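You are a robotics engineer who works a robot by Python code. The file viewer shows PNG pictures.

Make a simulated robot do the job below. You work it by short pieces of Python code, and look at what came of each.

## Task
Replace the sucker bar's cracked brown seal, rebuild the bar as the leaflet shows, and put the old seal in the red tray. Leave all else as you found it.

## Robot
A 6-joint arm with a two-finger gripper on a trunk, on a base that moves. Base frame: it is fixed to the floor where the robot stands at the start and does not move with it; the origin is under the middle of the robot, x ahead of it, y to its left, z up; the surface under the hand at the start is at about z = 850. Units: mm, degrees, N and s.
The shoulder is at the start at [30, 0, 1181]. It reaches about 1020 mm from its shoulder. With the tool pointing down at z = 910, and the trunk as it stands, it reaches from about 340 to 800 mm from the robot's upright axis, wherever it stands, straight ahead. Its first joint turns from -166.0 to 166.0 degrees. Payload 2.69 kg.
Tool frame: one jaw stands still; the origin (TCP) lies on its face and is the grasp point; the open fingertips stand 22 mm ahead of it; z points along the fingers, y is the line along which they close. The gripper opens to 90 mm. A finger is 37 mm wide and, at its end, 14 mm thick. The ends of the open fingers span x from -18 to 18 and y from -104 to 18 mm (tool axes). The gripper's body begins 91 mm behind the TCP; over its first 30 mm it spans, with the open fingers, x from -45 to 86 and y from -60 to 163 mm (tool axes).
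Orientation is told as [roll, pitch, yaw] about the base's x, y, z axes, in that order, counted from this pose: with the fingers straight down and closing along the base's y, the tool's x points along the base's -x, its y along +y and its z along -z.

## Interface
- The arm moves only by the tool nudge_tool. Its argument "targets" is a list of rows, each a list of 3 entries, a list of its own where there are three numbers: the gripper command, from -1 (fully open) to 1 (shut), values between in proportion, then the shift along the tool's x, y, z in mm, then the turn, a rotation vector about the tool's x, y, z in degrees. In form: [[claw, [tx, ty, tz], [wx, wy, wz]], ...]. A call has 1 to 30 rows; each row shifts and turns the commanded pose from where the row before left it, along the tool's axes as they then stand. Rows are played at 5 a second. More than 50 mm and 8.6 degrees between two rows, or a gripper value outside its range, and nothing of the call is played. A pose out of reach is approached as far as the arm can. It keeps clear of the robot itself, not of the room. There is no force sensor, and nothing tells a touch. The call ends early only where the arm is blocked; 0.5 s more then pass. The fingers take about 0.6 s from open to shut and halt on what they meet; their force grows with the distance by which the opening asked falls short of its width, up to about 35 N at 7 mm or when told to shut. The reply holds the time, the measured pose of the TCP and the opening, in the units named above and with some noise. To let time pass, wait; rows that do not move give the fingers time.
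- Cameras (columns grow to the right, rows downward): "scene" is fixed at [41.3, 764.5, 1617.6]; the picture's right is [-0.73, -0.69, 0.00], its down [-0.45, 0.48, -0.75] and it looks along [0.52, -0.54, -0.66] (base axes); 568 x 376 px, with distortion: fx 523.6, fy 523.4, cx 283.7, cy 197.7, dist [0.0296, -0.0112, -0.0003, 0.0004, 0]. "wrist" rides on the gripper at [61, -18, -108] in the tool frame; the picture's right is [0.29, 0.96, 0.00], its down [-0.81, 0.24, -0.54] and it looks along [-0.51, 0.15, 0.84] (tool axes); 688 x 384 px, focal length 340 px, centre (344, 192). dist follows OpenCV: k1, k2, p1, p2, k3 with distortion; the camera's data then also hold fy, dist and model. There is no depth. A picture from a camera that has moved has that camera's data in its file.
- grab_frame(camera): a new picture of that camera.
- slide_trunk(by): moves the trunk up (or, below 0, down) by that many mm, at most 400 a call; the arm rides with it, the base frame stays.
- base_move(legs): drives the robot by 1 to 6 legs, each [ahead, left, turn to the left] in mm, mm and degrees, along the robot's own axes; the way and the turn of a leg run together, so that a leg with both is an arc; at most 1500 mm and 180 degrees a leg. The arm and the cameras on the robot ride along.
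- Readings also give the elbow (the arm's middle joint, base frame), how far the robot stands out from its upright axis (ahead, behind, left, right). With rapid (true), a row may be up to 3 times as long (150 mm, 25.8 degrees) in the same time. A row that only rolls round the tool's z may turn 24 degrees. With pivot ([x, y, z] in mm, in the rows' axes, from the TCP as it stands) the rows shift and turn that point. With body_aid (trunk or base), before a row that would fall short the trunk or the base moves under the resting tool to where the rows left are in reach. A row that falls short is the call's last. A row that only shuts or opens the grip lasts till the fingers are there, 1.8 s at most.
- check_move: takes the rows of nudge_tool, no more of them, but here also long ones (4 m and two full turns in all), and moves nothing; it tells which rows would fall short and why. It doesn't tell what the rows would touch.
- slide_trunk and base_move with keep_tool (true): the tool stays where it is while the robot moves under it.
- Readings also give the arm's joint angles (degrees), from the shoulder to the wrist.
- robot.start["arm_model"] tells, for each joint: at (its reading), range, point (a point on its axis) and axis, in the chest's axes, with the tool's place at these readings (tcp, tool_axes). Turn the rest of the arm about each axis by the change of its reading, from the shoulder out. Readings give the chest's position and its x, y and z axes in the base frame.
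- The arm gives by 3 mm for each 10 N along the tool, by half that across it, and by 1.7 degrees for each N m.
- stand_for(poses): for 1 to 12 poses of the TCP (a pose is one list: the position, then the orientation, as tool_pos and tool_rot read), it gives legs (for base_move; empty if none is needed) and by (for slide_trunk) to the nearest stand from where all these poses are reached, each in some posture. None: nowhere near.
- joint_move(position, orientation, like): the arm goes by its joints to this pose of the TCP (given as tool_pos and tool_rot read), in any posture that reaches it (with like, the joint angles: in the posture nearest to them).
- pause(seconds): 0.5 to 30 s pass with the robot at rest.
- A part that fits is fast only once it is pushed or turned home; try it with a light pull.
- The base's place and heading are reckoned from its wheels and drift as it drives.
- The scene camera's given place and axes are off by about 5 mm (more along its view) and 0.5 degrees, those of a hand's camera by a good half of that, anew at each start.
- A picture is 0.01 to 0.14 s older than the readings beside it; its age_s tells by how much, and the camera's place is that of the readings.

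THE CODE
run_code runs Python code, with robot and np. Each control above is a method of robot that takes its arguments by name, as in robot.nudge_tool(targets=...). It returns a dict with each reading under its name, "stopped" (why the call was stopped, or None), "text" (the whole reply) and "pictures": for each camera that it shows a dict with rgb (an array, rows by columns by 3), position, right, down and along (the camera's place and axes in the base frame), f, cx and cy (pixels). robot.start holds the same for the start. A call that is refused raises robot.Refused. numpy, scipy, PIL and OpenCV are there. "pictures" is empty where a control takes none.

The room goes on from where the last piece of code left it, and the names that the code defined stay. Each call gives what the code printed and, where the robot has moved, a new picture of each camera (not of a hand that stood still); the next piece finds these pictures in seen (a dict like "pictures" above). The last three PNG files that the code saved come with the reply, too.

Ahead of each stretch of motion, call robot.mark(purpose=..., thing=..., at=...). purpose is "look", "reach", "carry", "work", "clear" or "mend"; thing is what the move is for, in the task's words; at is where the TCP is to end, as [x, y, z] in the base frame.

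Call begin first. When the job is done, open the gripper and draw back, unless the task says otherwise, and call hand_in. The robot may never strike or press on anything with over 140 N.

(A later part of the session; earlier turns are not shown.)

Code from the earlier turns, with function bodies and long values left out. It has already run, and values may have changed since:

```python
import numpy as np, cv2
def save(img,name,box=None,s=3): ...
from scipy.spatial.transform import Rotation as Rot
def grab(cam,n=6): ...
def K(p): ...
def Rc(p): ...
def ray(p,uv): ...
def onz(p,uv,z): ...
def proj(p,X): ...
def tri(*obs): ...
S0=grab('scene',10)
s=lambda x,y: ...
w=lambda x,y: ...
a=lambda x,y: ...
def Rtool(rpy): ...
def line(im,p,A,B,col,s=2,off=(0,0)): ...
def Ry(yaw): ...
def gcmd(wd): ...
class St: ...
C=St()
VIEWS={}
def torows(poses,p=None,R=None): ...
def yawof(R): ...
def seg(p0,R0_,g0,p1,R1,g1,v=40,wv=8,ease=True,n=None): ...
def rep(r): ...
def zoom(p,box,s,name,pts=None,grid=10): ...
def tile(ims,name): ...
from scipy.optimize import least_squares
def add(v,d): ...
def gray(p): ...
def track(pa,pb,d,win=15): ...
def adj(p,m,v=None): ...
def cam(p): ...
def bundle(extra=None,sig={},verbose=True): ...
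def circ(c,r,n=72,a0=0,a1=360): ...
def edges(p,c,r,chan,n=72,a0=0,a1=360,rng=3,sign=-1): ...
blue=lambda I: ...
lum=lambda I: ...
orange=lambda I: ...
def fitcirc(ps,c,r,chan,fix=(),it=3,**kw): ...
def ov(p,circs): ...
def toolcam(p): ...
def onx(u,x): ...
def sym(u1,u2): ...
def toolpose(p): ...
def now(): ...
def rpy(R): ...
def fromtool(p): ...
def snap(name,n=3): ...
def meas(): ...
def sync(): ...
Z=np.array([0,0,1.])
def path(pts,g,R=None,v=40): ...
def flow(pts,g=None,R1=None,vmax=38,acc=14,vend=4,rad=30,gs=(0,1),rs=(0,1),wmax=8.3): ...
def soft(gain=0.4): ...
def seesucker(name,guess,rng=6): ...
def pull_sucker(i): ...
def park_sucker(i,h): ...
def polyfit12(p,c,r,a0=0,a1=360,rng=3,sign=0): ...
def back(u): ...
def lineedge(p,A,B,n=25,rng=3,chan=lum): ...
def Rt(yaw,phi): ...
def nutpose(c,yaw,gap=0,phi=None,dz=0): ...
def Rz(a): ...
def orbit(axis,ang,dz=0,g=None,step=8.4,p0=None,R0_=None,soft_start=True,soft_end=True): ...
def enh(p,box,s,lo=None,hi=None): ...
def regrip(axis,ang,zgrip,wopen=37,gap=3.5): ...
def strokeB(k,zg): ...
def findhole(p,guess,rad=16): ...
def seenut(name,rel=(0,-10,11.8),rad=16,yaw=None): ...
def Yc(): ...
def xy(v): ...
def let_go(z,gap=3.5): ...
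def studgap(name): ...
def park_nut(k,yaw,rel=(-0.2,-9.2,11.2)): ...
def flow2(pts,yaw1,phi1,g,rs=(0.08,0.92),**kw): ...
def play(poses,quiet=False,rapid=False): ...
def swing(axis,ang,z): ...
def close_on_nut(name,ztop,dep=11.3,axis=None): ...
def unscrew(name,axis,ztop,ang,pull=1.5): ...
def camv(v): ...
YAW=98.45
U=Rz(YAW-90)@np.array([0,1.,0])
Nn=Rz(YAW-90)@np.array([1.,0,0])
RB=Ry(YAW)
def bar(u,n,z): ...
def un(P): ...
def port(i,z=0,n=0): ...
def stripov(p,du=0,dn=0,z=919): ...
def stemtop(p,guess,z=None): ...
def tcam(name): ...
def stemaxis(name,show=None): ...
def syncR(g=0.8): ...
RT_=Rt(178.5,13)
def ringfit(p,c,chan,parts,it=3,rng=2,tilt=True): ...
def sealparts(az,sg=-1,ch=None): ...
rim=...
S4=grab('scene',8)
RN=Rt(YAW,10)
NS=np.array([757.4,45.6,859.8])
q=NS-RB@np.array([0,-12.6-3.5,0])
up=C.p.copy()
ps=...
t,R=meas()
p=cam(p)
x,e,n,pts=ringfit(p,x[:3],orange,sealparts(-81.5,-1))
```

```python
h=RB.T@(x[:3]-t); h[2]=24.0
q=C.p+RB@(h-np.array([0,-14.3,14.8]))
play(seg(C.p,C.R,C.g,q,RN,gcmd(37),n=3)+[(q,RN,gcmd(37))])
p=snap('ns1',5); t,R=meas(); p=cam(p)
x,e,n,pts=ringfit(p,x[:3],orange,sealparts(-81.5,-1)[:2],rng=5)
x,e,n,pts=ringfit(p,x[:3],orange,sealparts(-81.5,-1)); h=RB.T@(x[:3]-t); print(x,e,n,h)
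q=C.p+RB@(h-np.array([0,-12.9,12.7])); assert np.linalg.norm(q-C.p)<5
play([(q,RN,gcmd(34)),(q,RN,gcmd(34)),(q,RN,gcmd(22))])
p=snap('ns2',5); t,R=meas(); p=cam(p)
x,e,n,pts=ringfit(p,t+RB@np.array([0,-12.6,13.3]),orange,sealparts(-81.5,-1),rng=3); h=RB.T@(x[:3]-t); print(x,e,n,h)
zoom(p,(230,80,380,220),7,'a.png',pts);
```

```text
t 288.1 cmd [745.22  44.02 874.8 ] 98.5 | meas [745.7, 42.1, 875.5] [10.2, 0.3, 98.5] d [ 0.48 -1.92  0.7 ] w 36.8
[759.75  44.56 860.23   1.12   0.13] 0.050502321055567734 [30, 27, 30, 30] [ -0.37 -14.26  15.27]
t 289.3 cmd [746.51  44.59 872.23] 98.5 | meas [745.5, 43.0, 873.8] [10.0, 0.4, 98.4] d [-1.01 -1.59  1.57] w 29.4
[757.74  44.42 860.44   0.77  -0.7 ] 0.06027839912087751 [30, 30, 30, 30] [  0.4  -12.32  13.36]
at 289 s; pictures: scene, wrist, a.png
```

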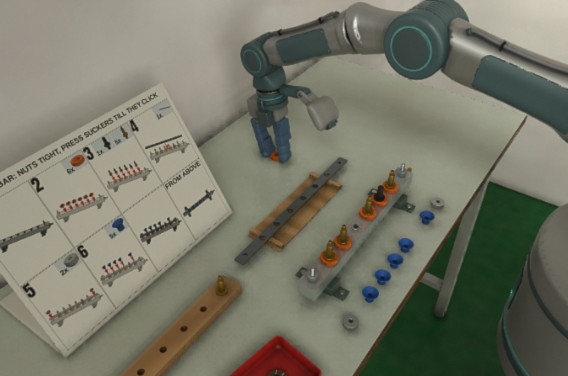

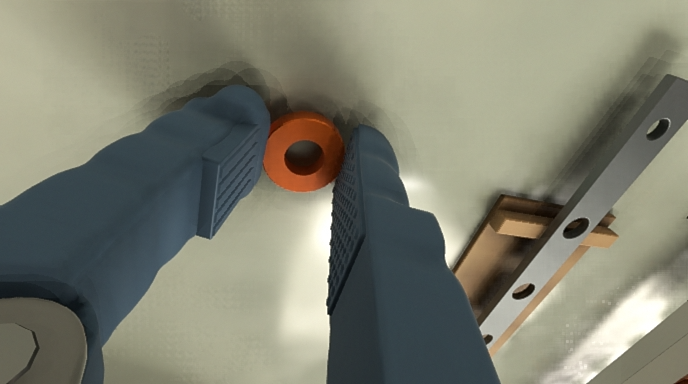

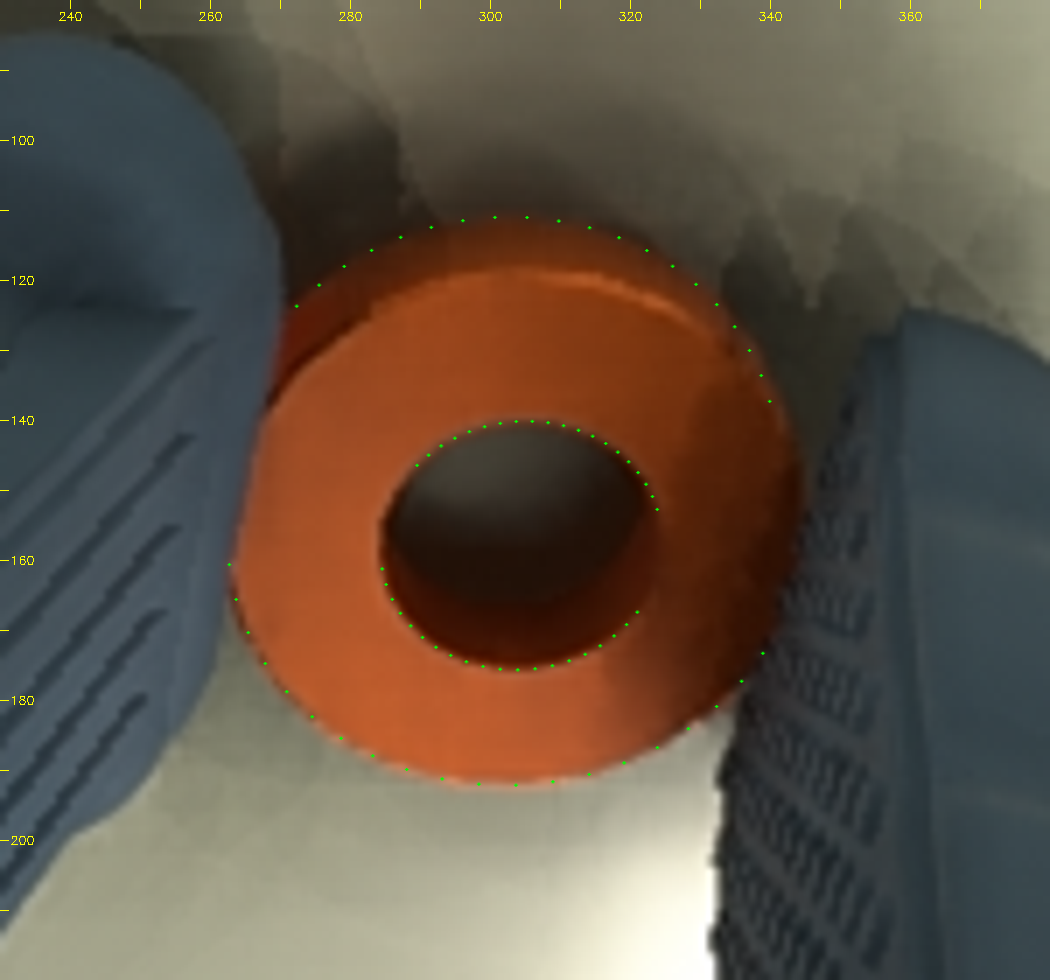

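```python
robot.mark(purpose='carry',thing='new seal to port 4',at=port(4,924,-12.3).tolist())
play(path([C.p+Z*3,C.p+Z*14],C.g,R=RN,v=[3,6]))
p=snap('ns3',4); t,R=meas(); p=cam(p)
x,e,n,pts=ringfit(p,t+RB@np.array([0.4,-12.3,13.3]),orange,sealparts(-81.5,-1),rng=3); h=RB.T@(x[:3]-t); print(x,e,n,h)
assert C.last['gripper_width']>28 and e<0.15 and abs(x[4])<6
C.p=C.p+0.4*(t-C.p)
q=port(4,0,0.6)-U*0.6-RB@xy(h); q[2]=941
play(flow([C.p+Z*70-Nn*20,[q[0]+60,q[1]-5,1000],[q[0],q[1],995],q],R1=RN,rad=[40,40,18])+[(q,RN,C.g)])
p=snap('ns4',6); t,R=meas(); p=cam(p)
x,e,n,pts=ringfit(p,t+RB@h,orange,sealparts(-81.5,-1)[:3],rng=2); h=RB.T@(x[:3]-t); print(x,e,n,h)
zoom(p,(230,80,380,220),7,'a.png',np.vstack([pts,ov(p,[(port(4,908.5,0.6),5),(port(4,908.5,0.6),7)])]));
```

```text
t 290.4 cmd [746.51  44.59 886.23] 98.5 | meas [744.1, 44.0, 885.8] [10.1, 0.4, 98.4] d [-2.41 -0.59 -0.43] w 29.4
[756.22  45.28 872.64   0.99  -2.18] 0.060900682139725326 [30, 30, 29, 17] [  0.51 -12.17  13.16]
t 294.3 cmd [434.54 148.85 941.  ] 98.5 | meas [433.1, 148.9, 943.6] [10.1, 0.1, 98.4] d [-1.44  0.05  2.6 ] w 29.4
[445.13 150.41 930.21   1.37  -2.87] 0.08343400540149482 [30, 30, 30] [  0.28 -12.12  13.39]
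at 294 s; pictures: scene, wrist, a.png
```

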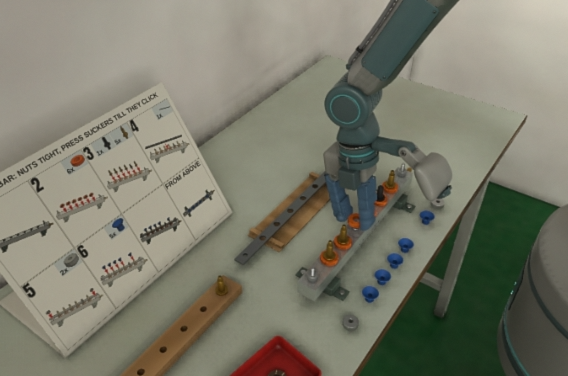

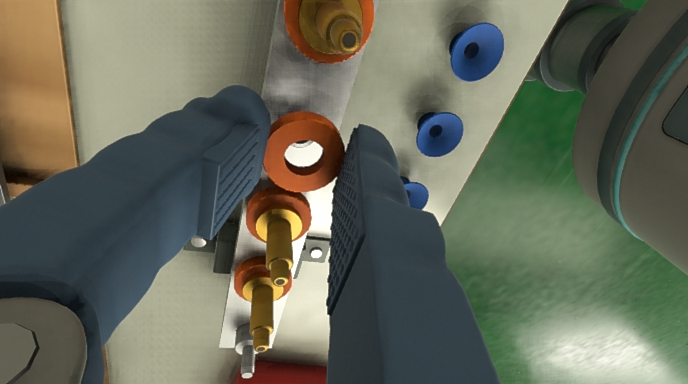

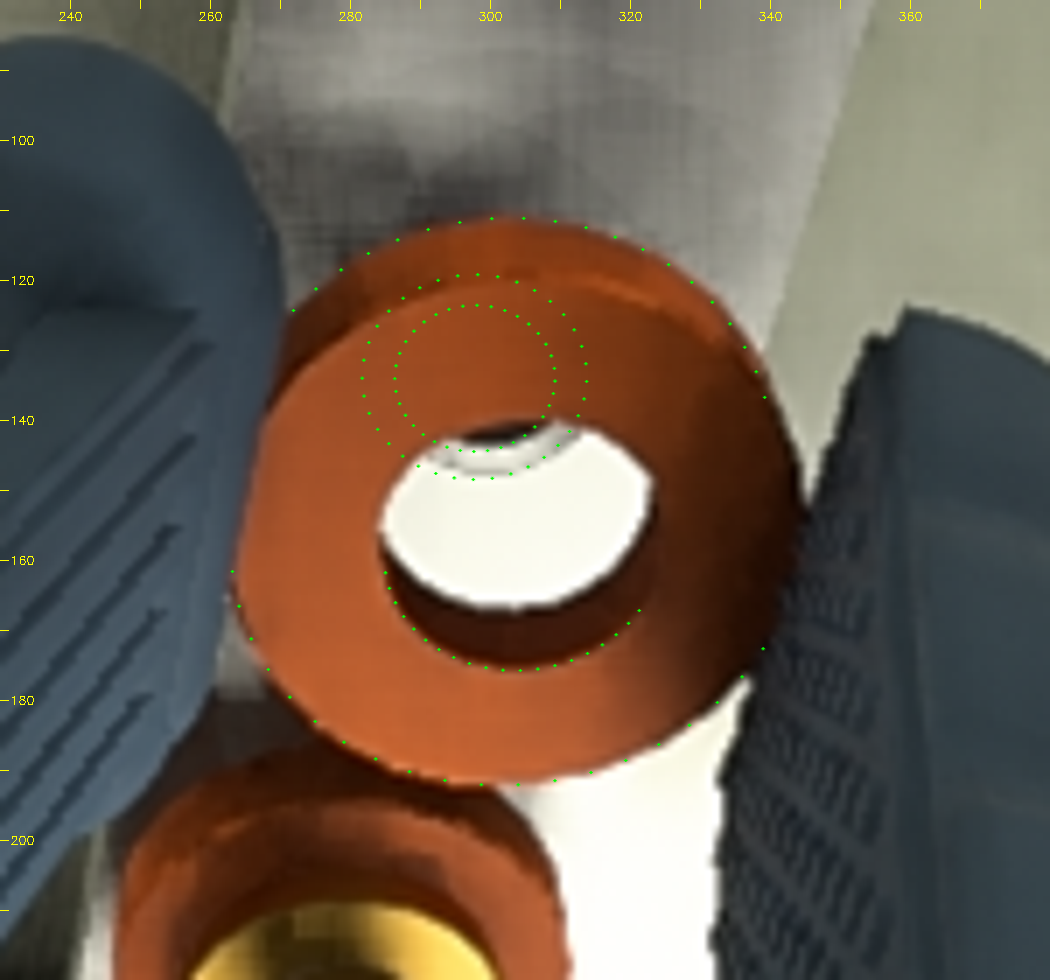

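```python
hT=R.T@(x[:3]-t); RN2=Rt(YAW,12.8)
C.p=C.p+0.85*(t-C.p); syncR(0.5)
boss=port(4,908.5,0.2)-U*0.9
q=boss+Z*12.5-RN2@hT
play(seg(C.p,C.R,C.g,q,RN2,C.g,n=3)+[(q,RN2,C.g)])
def sealboss(name,zb=908.5):
    p=snap(name,6); t,R=meas(); p=cam(p)
    x,e,n,pts=ringfit(p,t+R@hT,orange,sealparts(-81.5,-1)[:3],rng=2); print('seal',un(x[:3]),x[3:],e,n,R.T@(x[:3]-t))
    xb=fitcirc([p],np.array([*boss[:2],zb]),5.1,lum,fix='zr',rng=3,sign=1,a0=15,a1=170,n=30); print('bore',un(xb[0][:3]),xb[1:])
    x5=fitcirc([p],port(5,949.5),1.85,lum,fix='zr',rng=3,sign=1,n=24); print('stem5',un(x5[0][:3]),x5[1:])
    zoom(p,(250,100,360,205),9,'a.png',np.vstack([pts,ov(p,[(xb[0][:3],5.1),(xb[0][:3],6.9)])]))
    return x,xb[0][:3]
x,b=sealboss('ns5')
```

```text
t 295.3 cmd [434.91 148.33 934.94] 98.5 | meas [435.9, 148.9, 932.6] [13.0, 0.2, 98.4] d [ 0.99  0.57 -2.34] w 29.4
seal [ 23.86   1.06 917.98] [0.06 1.18] 0.08335411097953038 [30, 30, 30] [ -0.16 -14.27  11.71]
bore [ 24.48   0.29 908.5 ] (0.165083221988771, 26)
stem5 [ 70.69   0.41 949.5 ] (0.07678089541146726, 23)
at 295 s; pictures: scene, wrist, a.png
```

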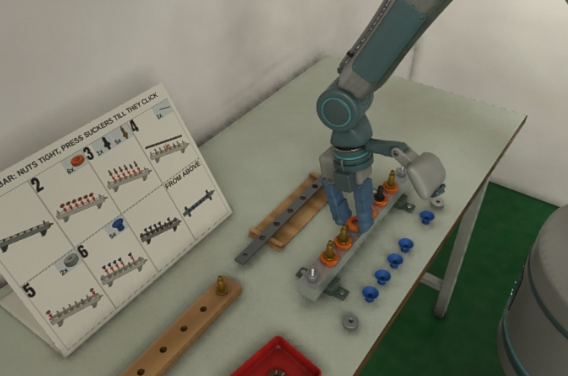

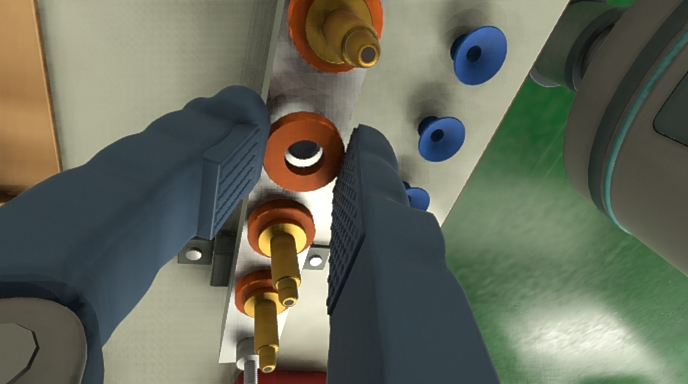

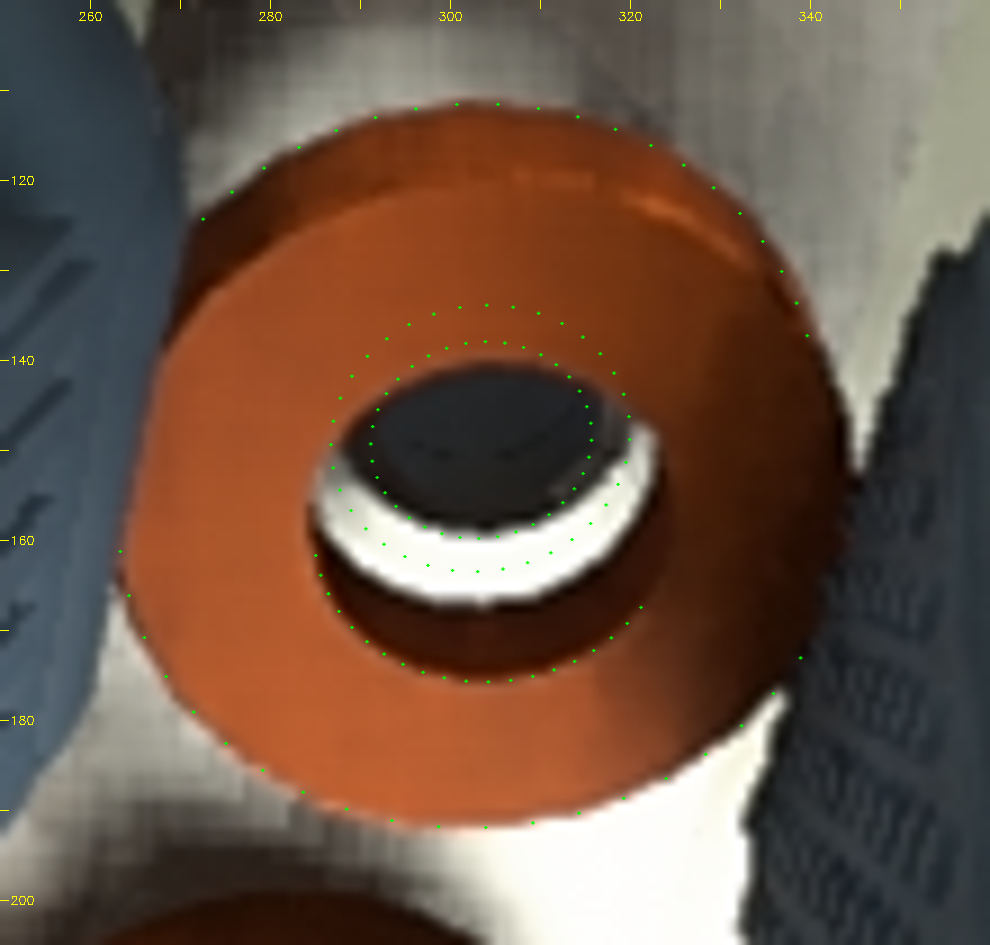

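```python
p=snap('ns5',12); p=cam(p); t,R=meas()
tile([enh(p,(280,132,330,178),14,20,90),enh(p,(280,132,330,178),14,200,255)],'a.png')
def bartops(p,idx,z=949.5):
    return [fitcirc([p],port(i,z),1.85,lum,fix='zr',rng=3.5,sign=1,n=24)[0][:3] for i in idx]
def locate(p,idx,z=949.5):
    "shift of the camera (base axes) that puts the seen stem tops on their ports"
    uv=[proj(p,c)[0] for c in bartops(p,idx,z)]
    def f(d):
        q=dict(p); q['position']=p['position']+d; return (proj(q,[port(i,z) for i in idx])-np.array(uv)).ravel()
    so=least_squares(f,np.zeros(3)); return so.x,np.abs(so.fun).max()
for k in ['bs0','bs1','bs2','ns4','ns5','sm0']:
    q=cam(k); d,e=locate(q,[3,5,6] if k not in ('bs0','bs1') else [3,5]); print(k,'shift u,n,z',d@U,d@Nn,d[2],e)
q=cam('bs0'); d,e=locate(q,[3,5]); q['position']=q['position']+d
print('bore in bs0',un(fitcirc([q],port(4,908.5),5.1,lum,fix='r',rng=3,sign=1,n=40)[0][:3]),un(fitcirc([q],port(4,908.5),5.1,lum,fix='z',rng=3,sign=1,n=40)[0][:3]))
print(fitcirc([p],np.array([*b[:2],908.5]),5.5,lum,fix='z',rng=2,sign=1,a0=10,a1=175,n=30))
```

```text
bs0 shift u,n,z -0.13088824390770265 -0.15778515350325945 0.6273010503010528 2.3000000892200774
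bs1 shift u,n,z -0.4152366776049131 -0.3831196869291346 1.167014749798388 0.7788296234830341
bs2 shift u,n,z -0.19737152207777597 -0.8264932669416025 0.5123511388799933 1.258707212222589
ns4 shift u,n,z 0.2706271632707618 0.06237689553788239 -0.8406972183125959 0.30143997546093715
ns5 shift u,n,z 0.09622362961388356 -0.21319148612682612 0.27032473391789325 1.825995257957402
sm0 shift u,n,z -0.14250174014028802 -0.1415919440788694 -0.19329546488980504 0.3652679567594532
bore in bs0 [ 23.01   1.08 909.45] [ 23.48   0.88 908.5 ]
(array([446.73, 149.08, 908.5 ,   7.08]), 0.046515073947151375, 26)
at 295 s; pictures: a.png
```

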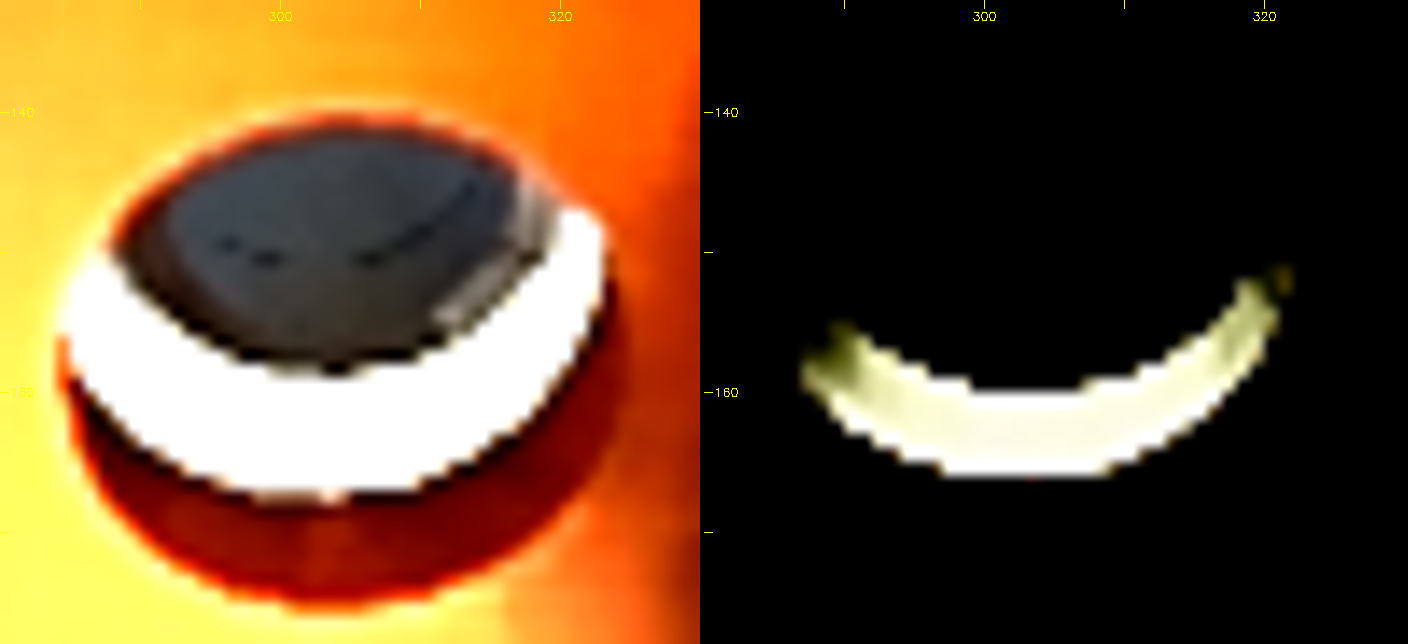

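```python
q=C.p-U*1.3-Nn*0.5
play([(q,RN2,C.g),(q-Z*1.5,RN2,C.g),(q-Z*3.5,RN2,C.g),(q-Z*3.5,RN2,C.g)])
p=snap('ns6',8); t,R=meas(); p=cam(p)
x,e,n,pts=ringfit(p,t+R@hT,orange,sealparts(-81.5,-1)[:3],rng=2); print('seal',un(x[:3]),x[3:],e,n,R.T@(x[:3]-t))
d,e=locate(p,[3,5,6]); print(d@U,d@Nn,d[2],e)
tile([zoom(p,(270,125,340,190),10,None),enh(p,(270,125,340,190),10,20,120)],'a.png')
```

```text
t 296.4 cmd [434.61 146.98 931.44] 98.5 | meas [434.6, 147.3, 929.3] [12.9, 0.2, 98.4] d [-0.01  0.32 -2.14] w 29.4
seal [ 22.22  -0.31 915.01] [0.06 1.58] 0.050228215001595355 [30, 30, 30] [  0.09 -14.33  11.38]
-0.3771028755670987 0.10089210960437354 1.0531639750094732 0.2987590403494096
at 296 s; pictures: scene, wrist, a.png
```

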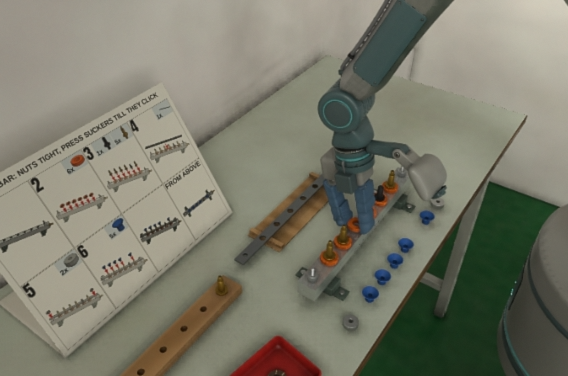

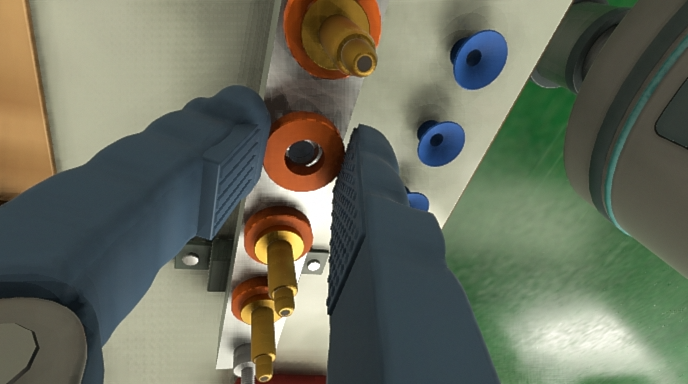

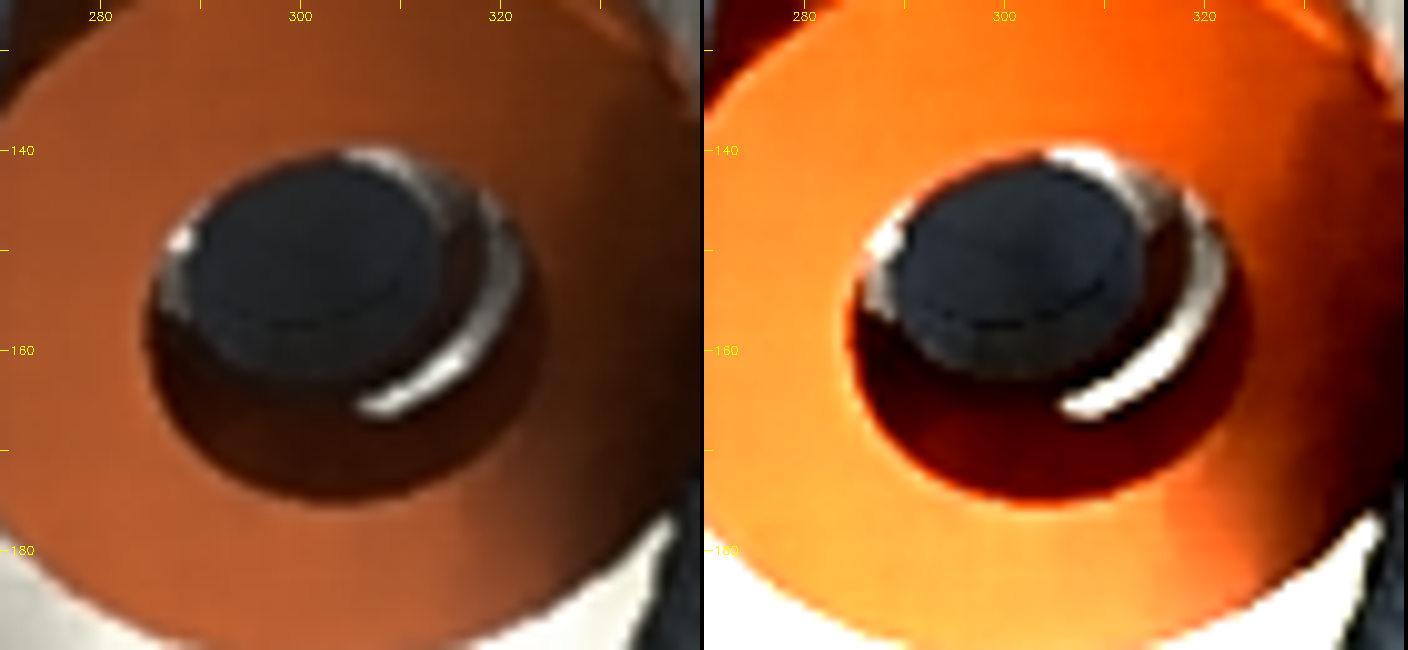

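```python
q=C.p+U*0.4+Nn*0.6
robot.mark(purpose='work',thing='new seal: press it down on its port',at=(q-Z*7).tolist())
play(path([q-Z*1,q-Z*7.5],C.g,R=RN2,v=[2,2.2])+[(q-Z*7.5,RN2,C.g)])
p=snap('ns7',6); t,R=meas(); p=cam(p)
x,e,n,pts=ringfit(p,t+R@hT,orange,sealparts(-81.5,-1)[:3],rng=2); print('seal',un(x[:3]),x[3:],e,n,R.T@(x[:3]-t))
d,e=locate(p,[3,5,6]); print(d@U,d@Nn,d[2],e)
tile([zoom(p,(250,100,360,205),6,None),zoom(cam('bs1'),(250,100,360,205),6,None)],'a.png')
```

```text
t 297.6 cmd [435.15 147.46 923.94] 98.5 | meas [434.8, 146.5, 927.5] [12.8, -0.1, 98.5] d [-0.35 -0.96  3.56] w 29.4
seal [ 20.88  -0.07 914.04] [9.1  1.89] 0.0611424718926834 [28, 23, 30] [  0.7  -14.28  10.56]
numpy/_core/fromnumeric.py:3860: RuntimeWarning: Mean of empty slice.
  return _methods._mean(a, axis=axis, dtype=dtype,
numpy/_core/_methods.py:144: RuntimeWarning: invalid value encountered in scalar divide
  ret = ret.dtype.type(ret / rcount)
-0.2627923118090692 -0.17765264924108923 0.6748597496579583 1.1869036070454513
at 298 s; pictures: scene, wrist, a.png
```

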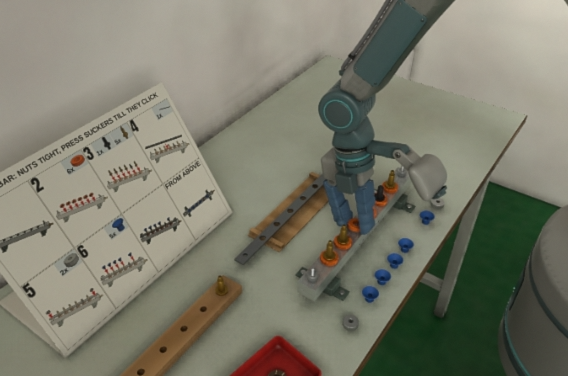

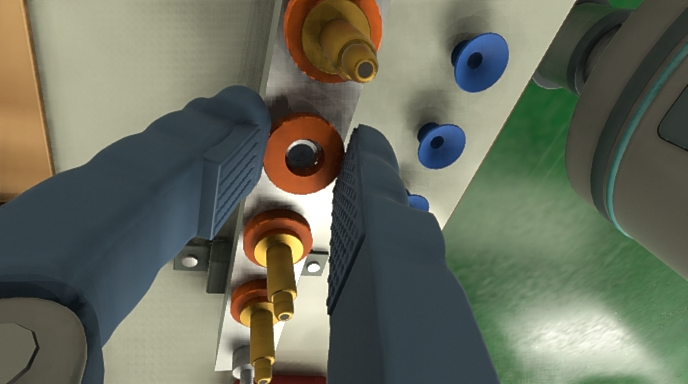

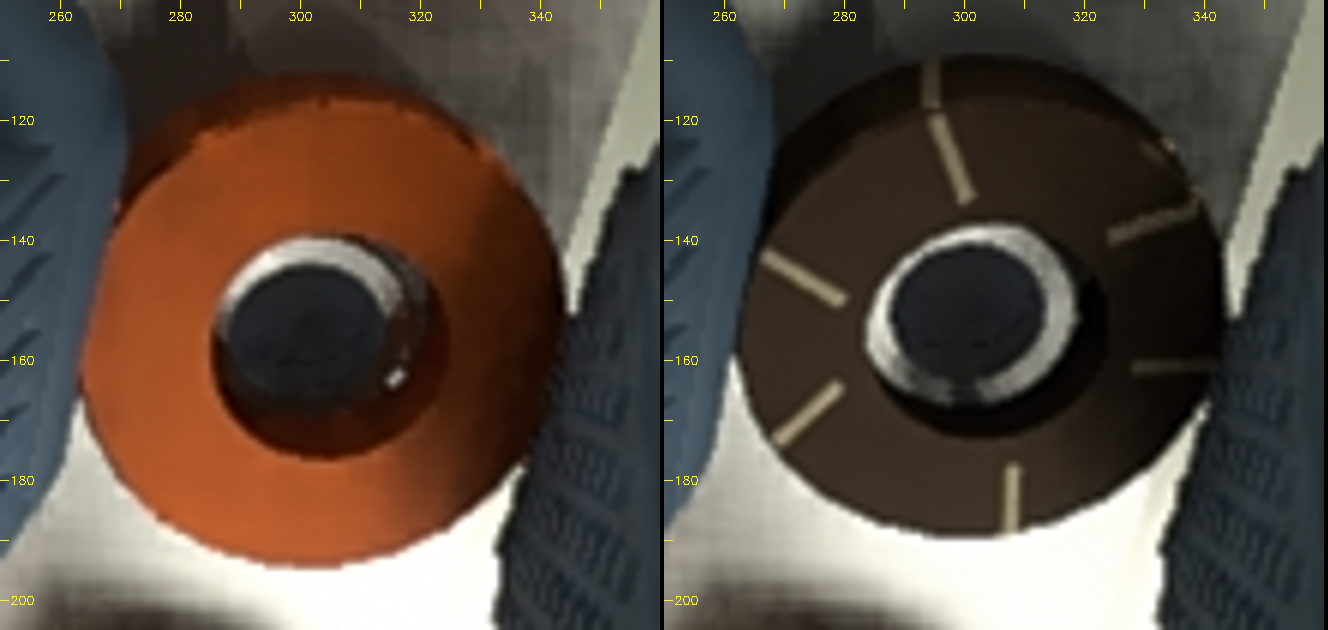

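```python
for zb in (906.7,907.7,908.7):
    xb=fitcirc([p],onz(p,(301.2,155.3),zb),5.1,lum,fix='zr',rng=2,sign=1,a0=170,a1=350,n=30); print(zb,'bore',un(xb[0][:3]),xb[1:])
x,e,n,pts=ringfit(p,x[:3],orange,sealparts(-81.5,-1)[:3]+[(15.4,0,-130,-35,0,lum),(7.8,0,-140,-20,0,orange)],rng=3,it=5)
Rr=Rot.from_rotvec([x[3],x[4],0],degrees=True).as_matrix(); print('top',un(x[:3]),x[3:],e,n,'bottom',un(x[:3]+Rr@[0,0,-9]))
p6=cam('ns6')
print('ns6 bore',un(fitcirc([p6],onz(p6,(301.3,152),907.7),5.1,lambda I:I[...,0]-I[...,2]*0.5,fix='zr',rng=2,sign=1,n=40)[0][:3]),un(onz(p6,(301.3,152),907.7)))
zoom(p,(250,100,360,205),9,'a.png',np.vstack([pts,ov(p,[(xb[0][:3],5.1)])]));
zoom(cam(grab('scene',10)),(330,200,385,255),16,'b.png');
```

```text
906.7 bore [ 23.57   0.   906.7 ] (0.04447547895525794, 24)
907.7 bore [ 23.1    0.24 907.7 ] (0.0424717674981947, 24)
908.7 bore [ 22.63   0.48 908.7 ] (0.031858061159783624, 23)
top [ 20.7    0.08 914.25] [9.13 3.52] 0.10914561844591919 [30, 26, 30, 30, 30] bottom [ 22.19  -0.26 905.38]
ns6 bore [ 23.25   0.   907.7 ] [ 23.32   0.02 907.7 ]
at 298 s; pictures: a.png, b.png
```

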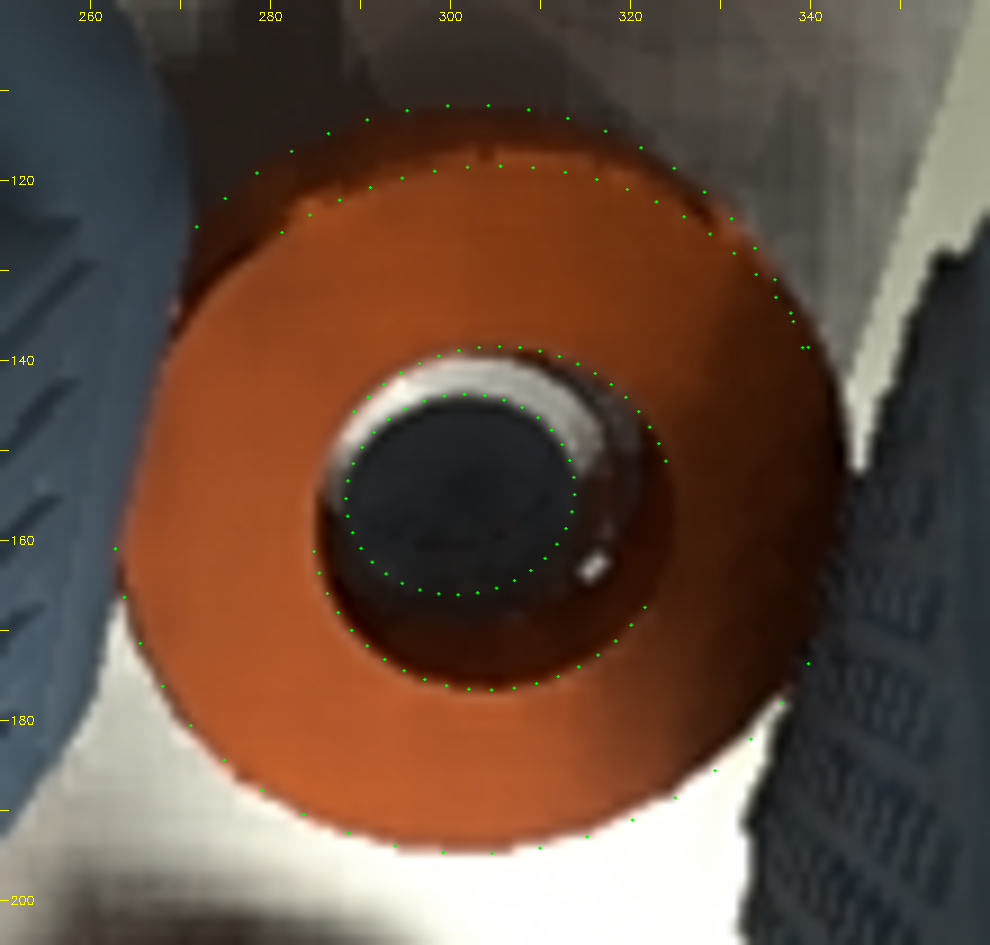

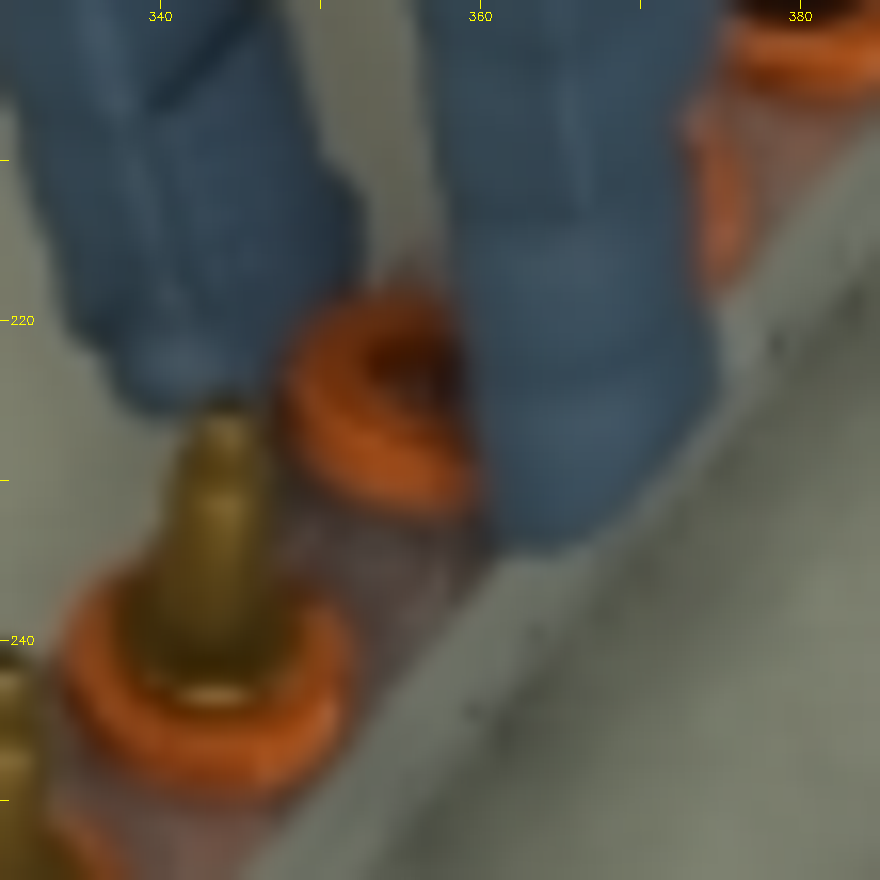

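```python
robot.mark(purpose='mend',thing='new seal: slide it over the boss and seat it',at=(C.p+U*2.6).tolist())
q0=C.p.copy(); q0[2]=929.2; q1=q0+U*2.0+Nn*0.3; q2=q1+U*0.6; q2[2]=925.0
play([(q0,RN2,C.g),(q1,RN2,C.g),(q1,RN2,C.g),(0.5*(q1+q2),RN2,C.g),(q2,RN2,C.g),(q2,RN2,C.g)])
def sealnow(name):
    p=snap(name,6); t,R=meas(); p=cam(p)
    x,e,n,pts=ringfit(p,t+R@hT,orange,sealparts(-81.5,-1)[:3]+[(7.8,0,-140,-20,0,orange)],rng=3,it=5)
    Rr=Rot.from_rotvec([x[3],x[4],0],degrees=True).as_matrix(); print('top',un(x[:3]),x[3:],e,n,'bottom',un(x[:3]+Rr@[0,0,-9]))
    tile([zoom(p,(250,100,360,205),6,None),zoom(cam('bs0'),(240,95,350,200),6,None)],'a.png'); return x
x=sealnow('ns8')
```

```text
t 298.9 cmd [435.06 150.07 925.  ] 98.5 | meas [434.7, 147.6, 925.7] [13.2, 0.4, 98.4] d [-0.36 -2.47  0.7 ] w 29.4
top [ 22.16  -0.2  911.38] [6.99 2.84] 0.045895409653123664 [30, 25, 30, 30] bottom [ 23.31  -0.48 902.46]
at 299 s; pictures: scene, wrist, a.png
```

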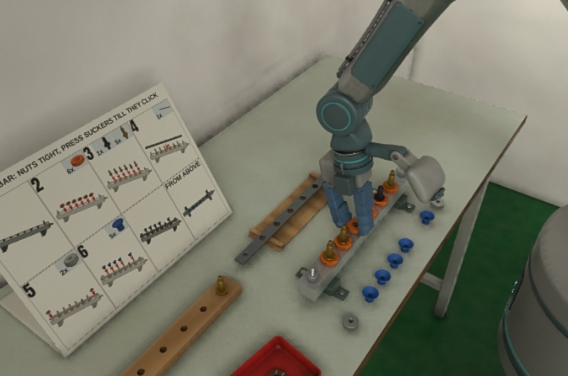

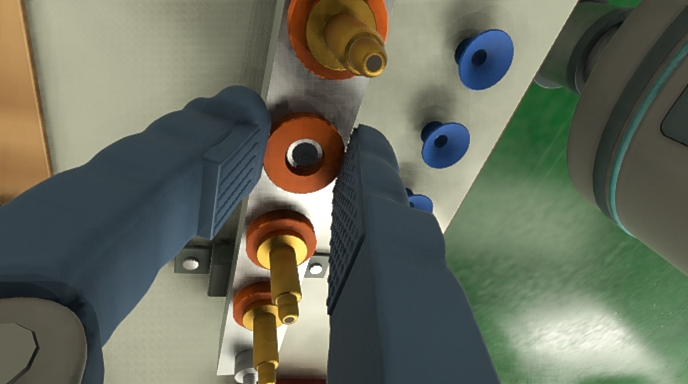

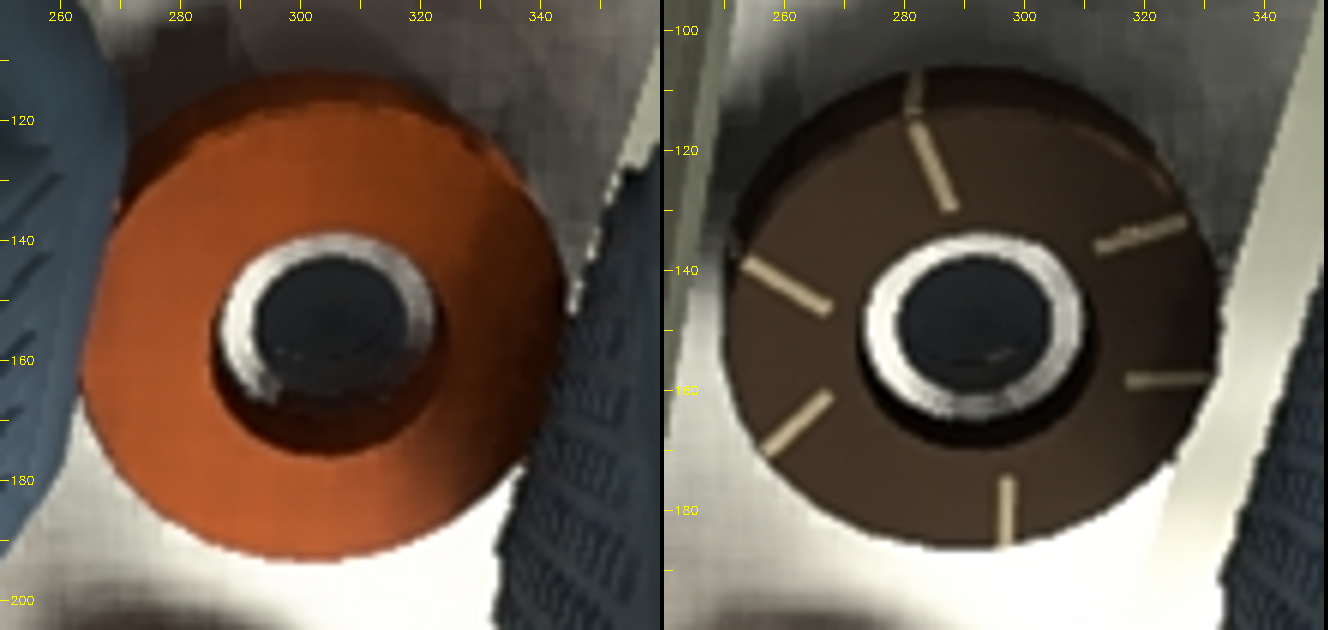

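```python
q=C.p.copy()
robot.mark(purpose='clear',thing='new seal',at=(q-Nn*3+Z*4).tolist())
play([(q+Z*0.5,RN2,gcmd(30)),(q+Z*0.5,RN2,gcmd(39)),(q-Nn*3+Z*3,RN2,gcmd(40)),(q-Nn*3+Z*3,RN2,gcmd(40))])
p=snap('ns9',6); t,R=meas(); p=cam(p)
x,e,n,pts=ringfit(p,port(4,910)-U*0.7,orange,sealparts(-81.5,-1)[:2],rng=5,it=4)
x,e,n,pts=ringfit(p,x[:3],orange,sealparts(-81.5,-1)[:2]+[(7.8,0,-140,-20,0,orange)],rng=3,it=4); print(un(x[:3]),x[3:],e,n)
tile([zoom(p,(240,95,350,200),6,None),zoom(cam('bs0'),(240,95,350,200),6,None)],'a.png')
```

```text
t 300.6 cmd [432.09 149.63 928.  ] 98.5 | meas [433.0, 149.2, 926.2] [12.8, 0.2, 98.4] d [ 0.91 -0.43 -1.8 ] w 39.7
[ 23.63   0.21 908.76] [ 3.74 -0.44] 0.057117882815447274 [30, 26, 30]
at 301 s; pictures: scene, wrist, a.png
```

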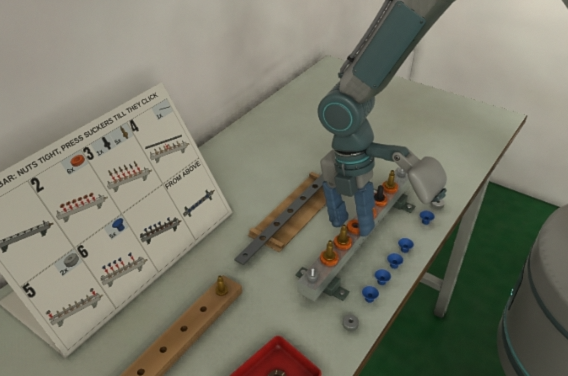

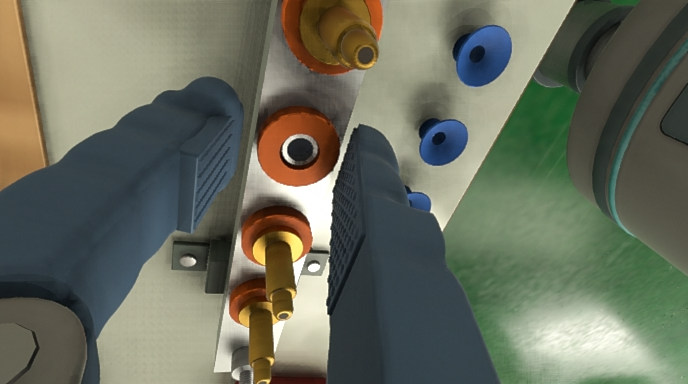

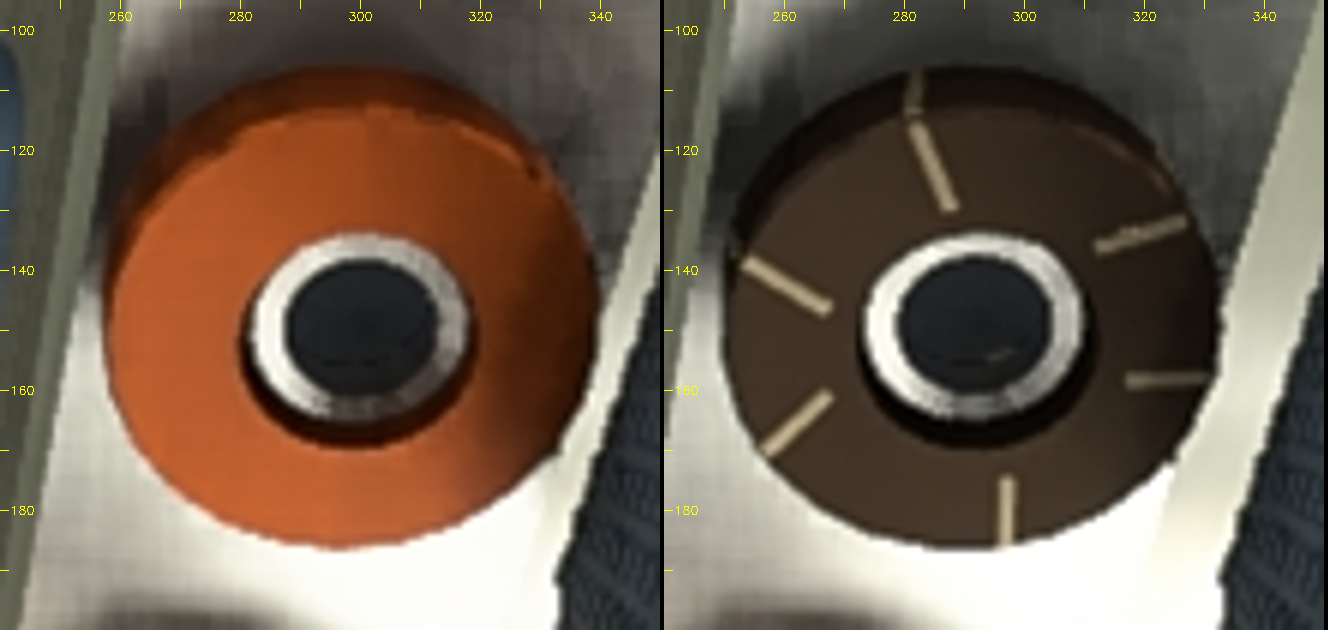

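```python
t,_=meas(); C.p=C.p+0.8*(t-C.p); syncR(0.5)
SR=np.array([539.2,411.3,0]); q=SR-RB@np.array([0,-8.0,0]); q[2]=900.5
robot.mark(purpose='reach',thing='stem 4 in the rack',at=(q+Nn*3).tolist())
up=C.p.copy(); up[2]=992
play(flow([up,[q[0]-15,q[1]-50,985],[q[0],q[1],965],q],g=gcmd(24),R1=RB,rad=[16,35,20],rs=(0.18,0.7),gs=(0.18,0.7))+[(q,RB,gcmd(24))])
p=snap('sr0',5); t,R=meas(); p=cam(p)
g=onz(p,proj(p,SR+Z*911)[0],911)
col=fitcirc([p],SR+Z*875.6,11,lum,fix='zr',rng=5,sign=-1,n=40,a0=-100,a1=60); print(col,RB.T@(col[0][:3]-t))
top=fitcirc([p],col[0][:3]*[1,1,0]+Z*911.2,1.85,lum,fix='zr',rng=3,sign=1,n=24); print(top,RB.T@(top[0][:3]-t))
zoom(p,(280,100,370,220),8,'a.png',ov(p,[(col[0][:3],11),(top[0][:3],1.85)]));
```

```text
t 303.8 cmd [531.29 410.12 900.5 ] 98.5 | meas [532.7, 411.2, 900.4] [0.0, 0.0, 98.0] d [ 1.41  1.08 -0.1 ] w 24.1
(array([540.08, 411.61, 875.6 ,  11.  ]), 0.10038871478556644, 38) [ 0.68 -7.36 24.8 ]
(array([539.85, 411.61, 911.2 ,   1.85]), 0.05058559299075027, 24) [  0.64  -7.14 -10.8 ]
at 304 s; pictures: scene, wrist, a.png
```

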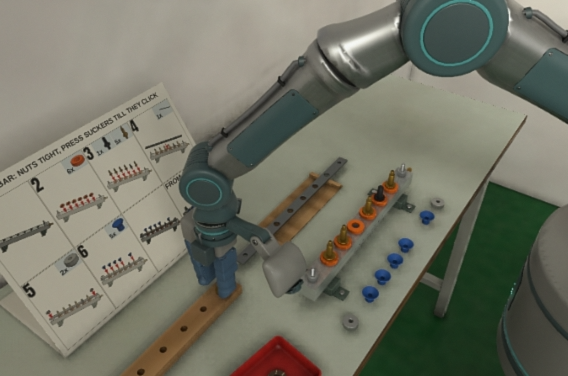

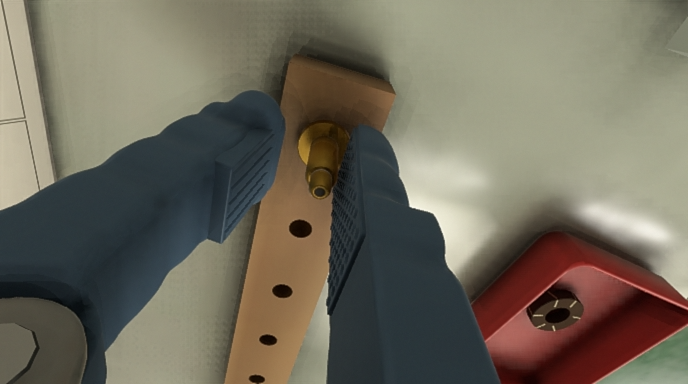

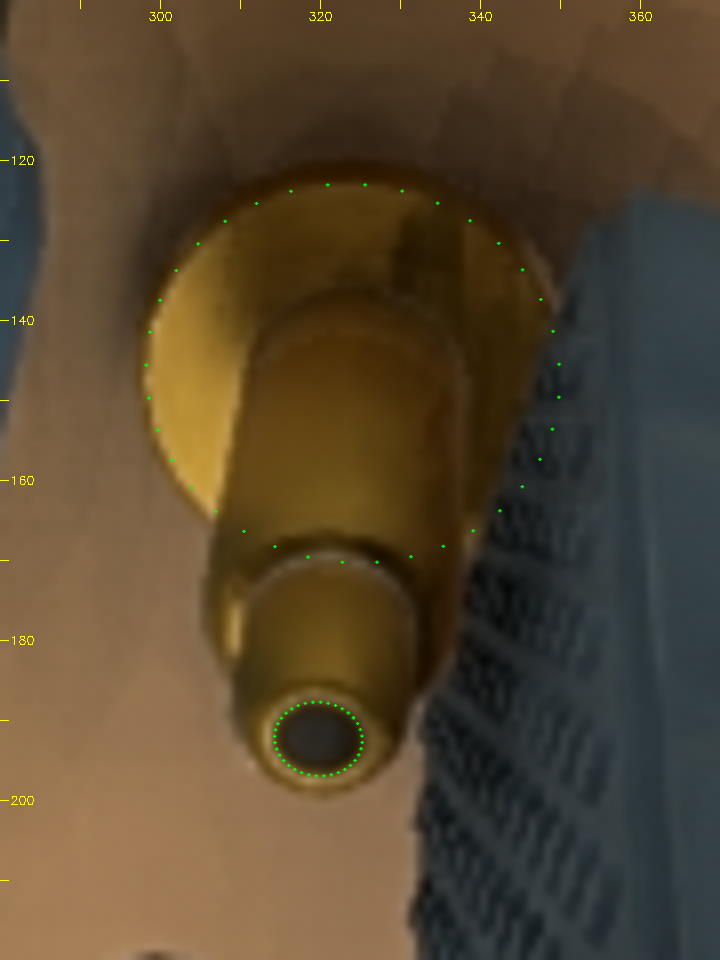

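```python
q=C.p+RB@np.array([0.8,-2.1,0.6])
play([(q,RB,gcmd(18)),(q,RB,gcmd(3))]); assert 9.5<C.last['gripper_width']<12
zg=meas()[0][2]
dst=port(4,972,-5.0)-U*0.7
robot.mark(purpose='carry',thing='stem 4 to its port',at=port(4,938,-5).tolist())
C.p[:2]+=0.5*(meas()[0]-C.p)[:2]
up=C.p+Z*90
play(flow([up,dst+Nn*70+Z*18+U*10,dst+Z*18,dst],R1=RB,rad=[50,35,12],acc=11)+[(dst,RB,C.g)])
p=snap('si0',6); t,R=meas(); p=cam(p)
top,col,jn=stemaxis('si0','b.png')
xb=fitcirc([p],port(4,907.2)-U*0.6,5.1,lum,fix='zr',rng=3,sign=1,a0=185,a1=370,n=30); print('bore',un(xb[0][:3]),xb[1:])
xs=fitcirc([p],port(4,909.7)-U*0.6,15.6,orange,fix='zr',rng=3,sign=-1,a0=200,a1=350,n=30); print('seal',un(xs[0][:3]),xs[1:])
d,e=locate(p,[3,5,6]); print('shift',d@U,d@Nn,d[2],e)
zoom(p,(290,70,380,170),10,'a.png',ov(p,[(xb[0][:3],5.1),(xs[0][:3],15.6)]));
```

```text
t 304.5 cmd [533.48 409.64 899.9 ] 98.5 | meas [533.2, 410.5, 899.8] [0.1, 0.0, 98.0] d [-0.28  0.86 -0.1 ] w 10.4
t 308.0 cmd [441.13 149.21 972.  ] 98.5 | meas [440.3, 150.0, 972.5] [0.0, -0.2, 98.1] d [-0.83  0.79  0.5 ] w 10.4
top [ -0.29  -4.9  -11.8 ] 2.249598132762562 collar [ 0.34 -5.1  23.7 ] (0.050333027268404607, 19) junction [ 0.01 -5.04 23.7 ] (0.040400793718370576, 16)
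bore [ 25.33  -0.43 907.2 ] (0.05616855661555986, 30)
seal [ 24.34  -0.28 909.7 ] (0.11332633665318603, 28)
shift 1.0112536389144156 -0.12413707418438541 -2.675395828226864 0.6979123813397337
at 308 s; pictures: scene, wrist, b.png, a.png
```

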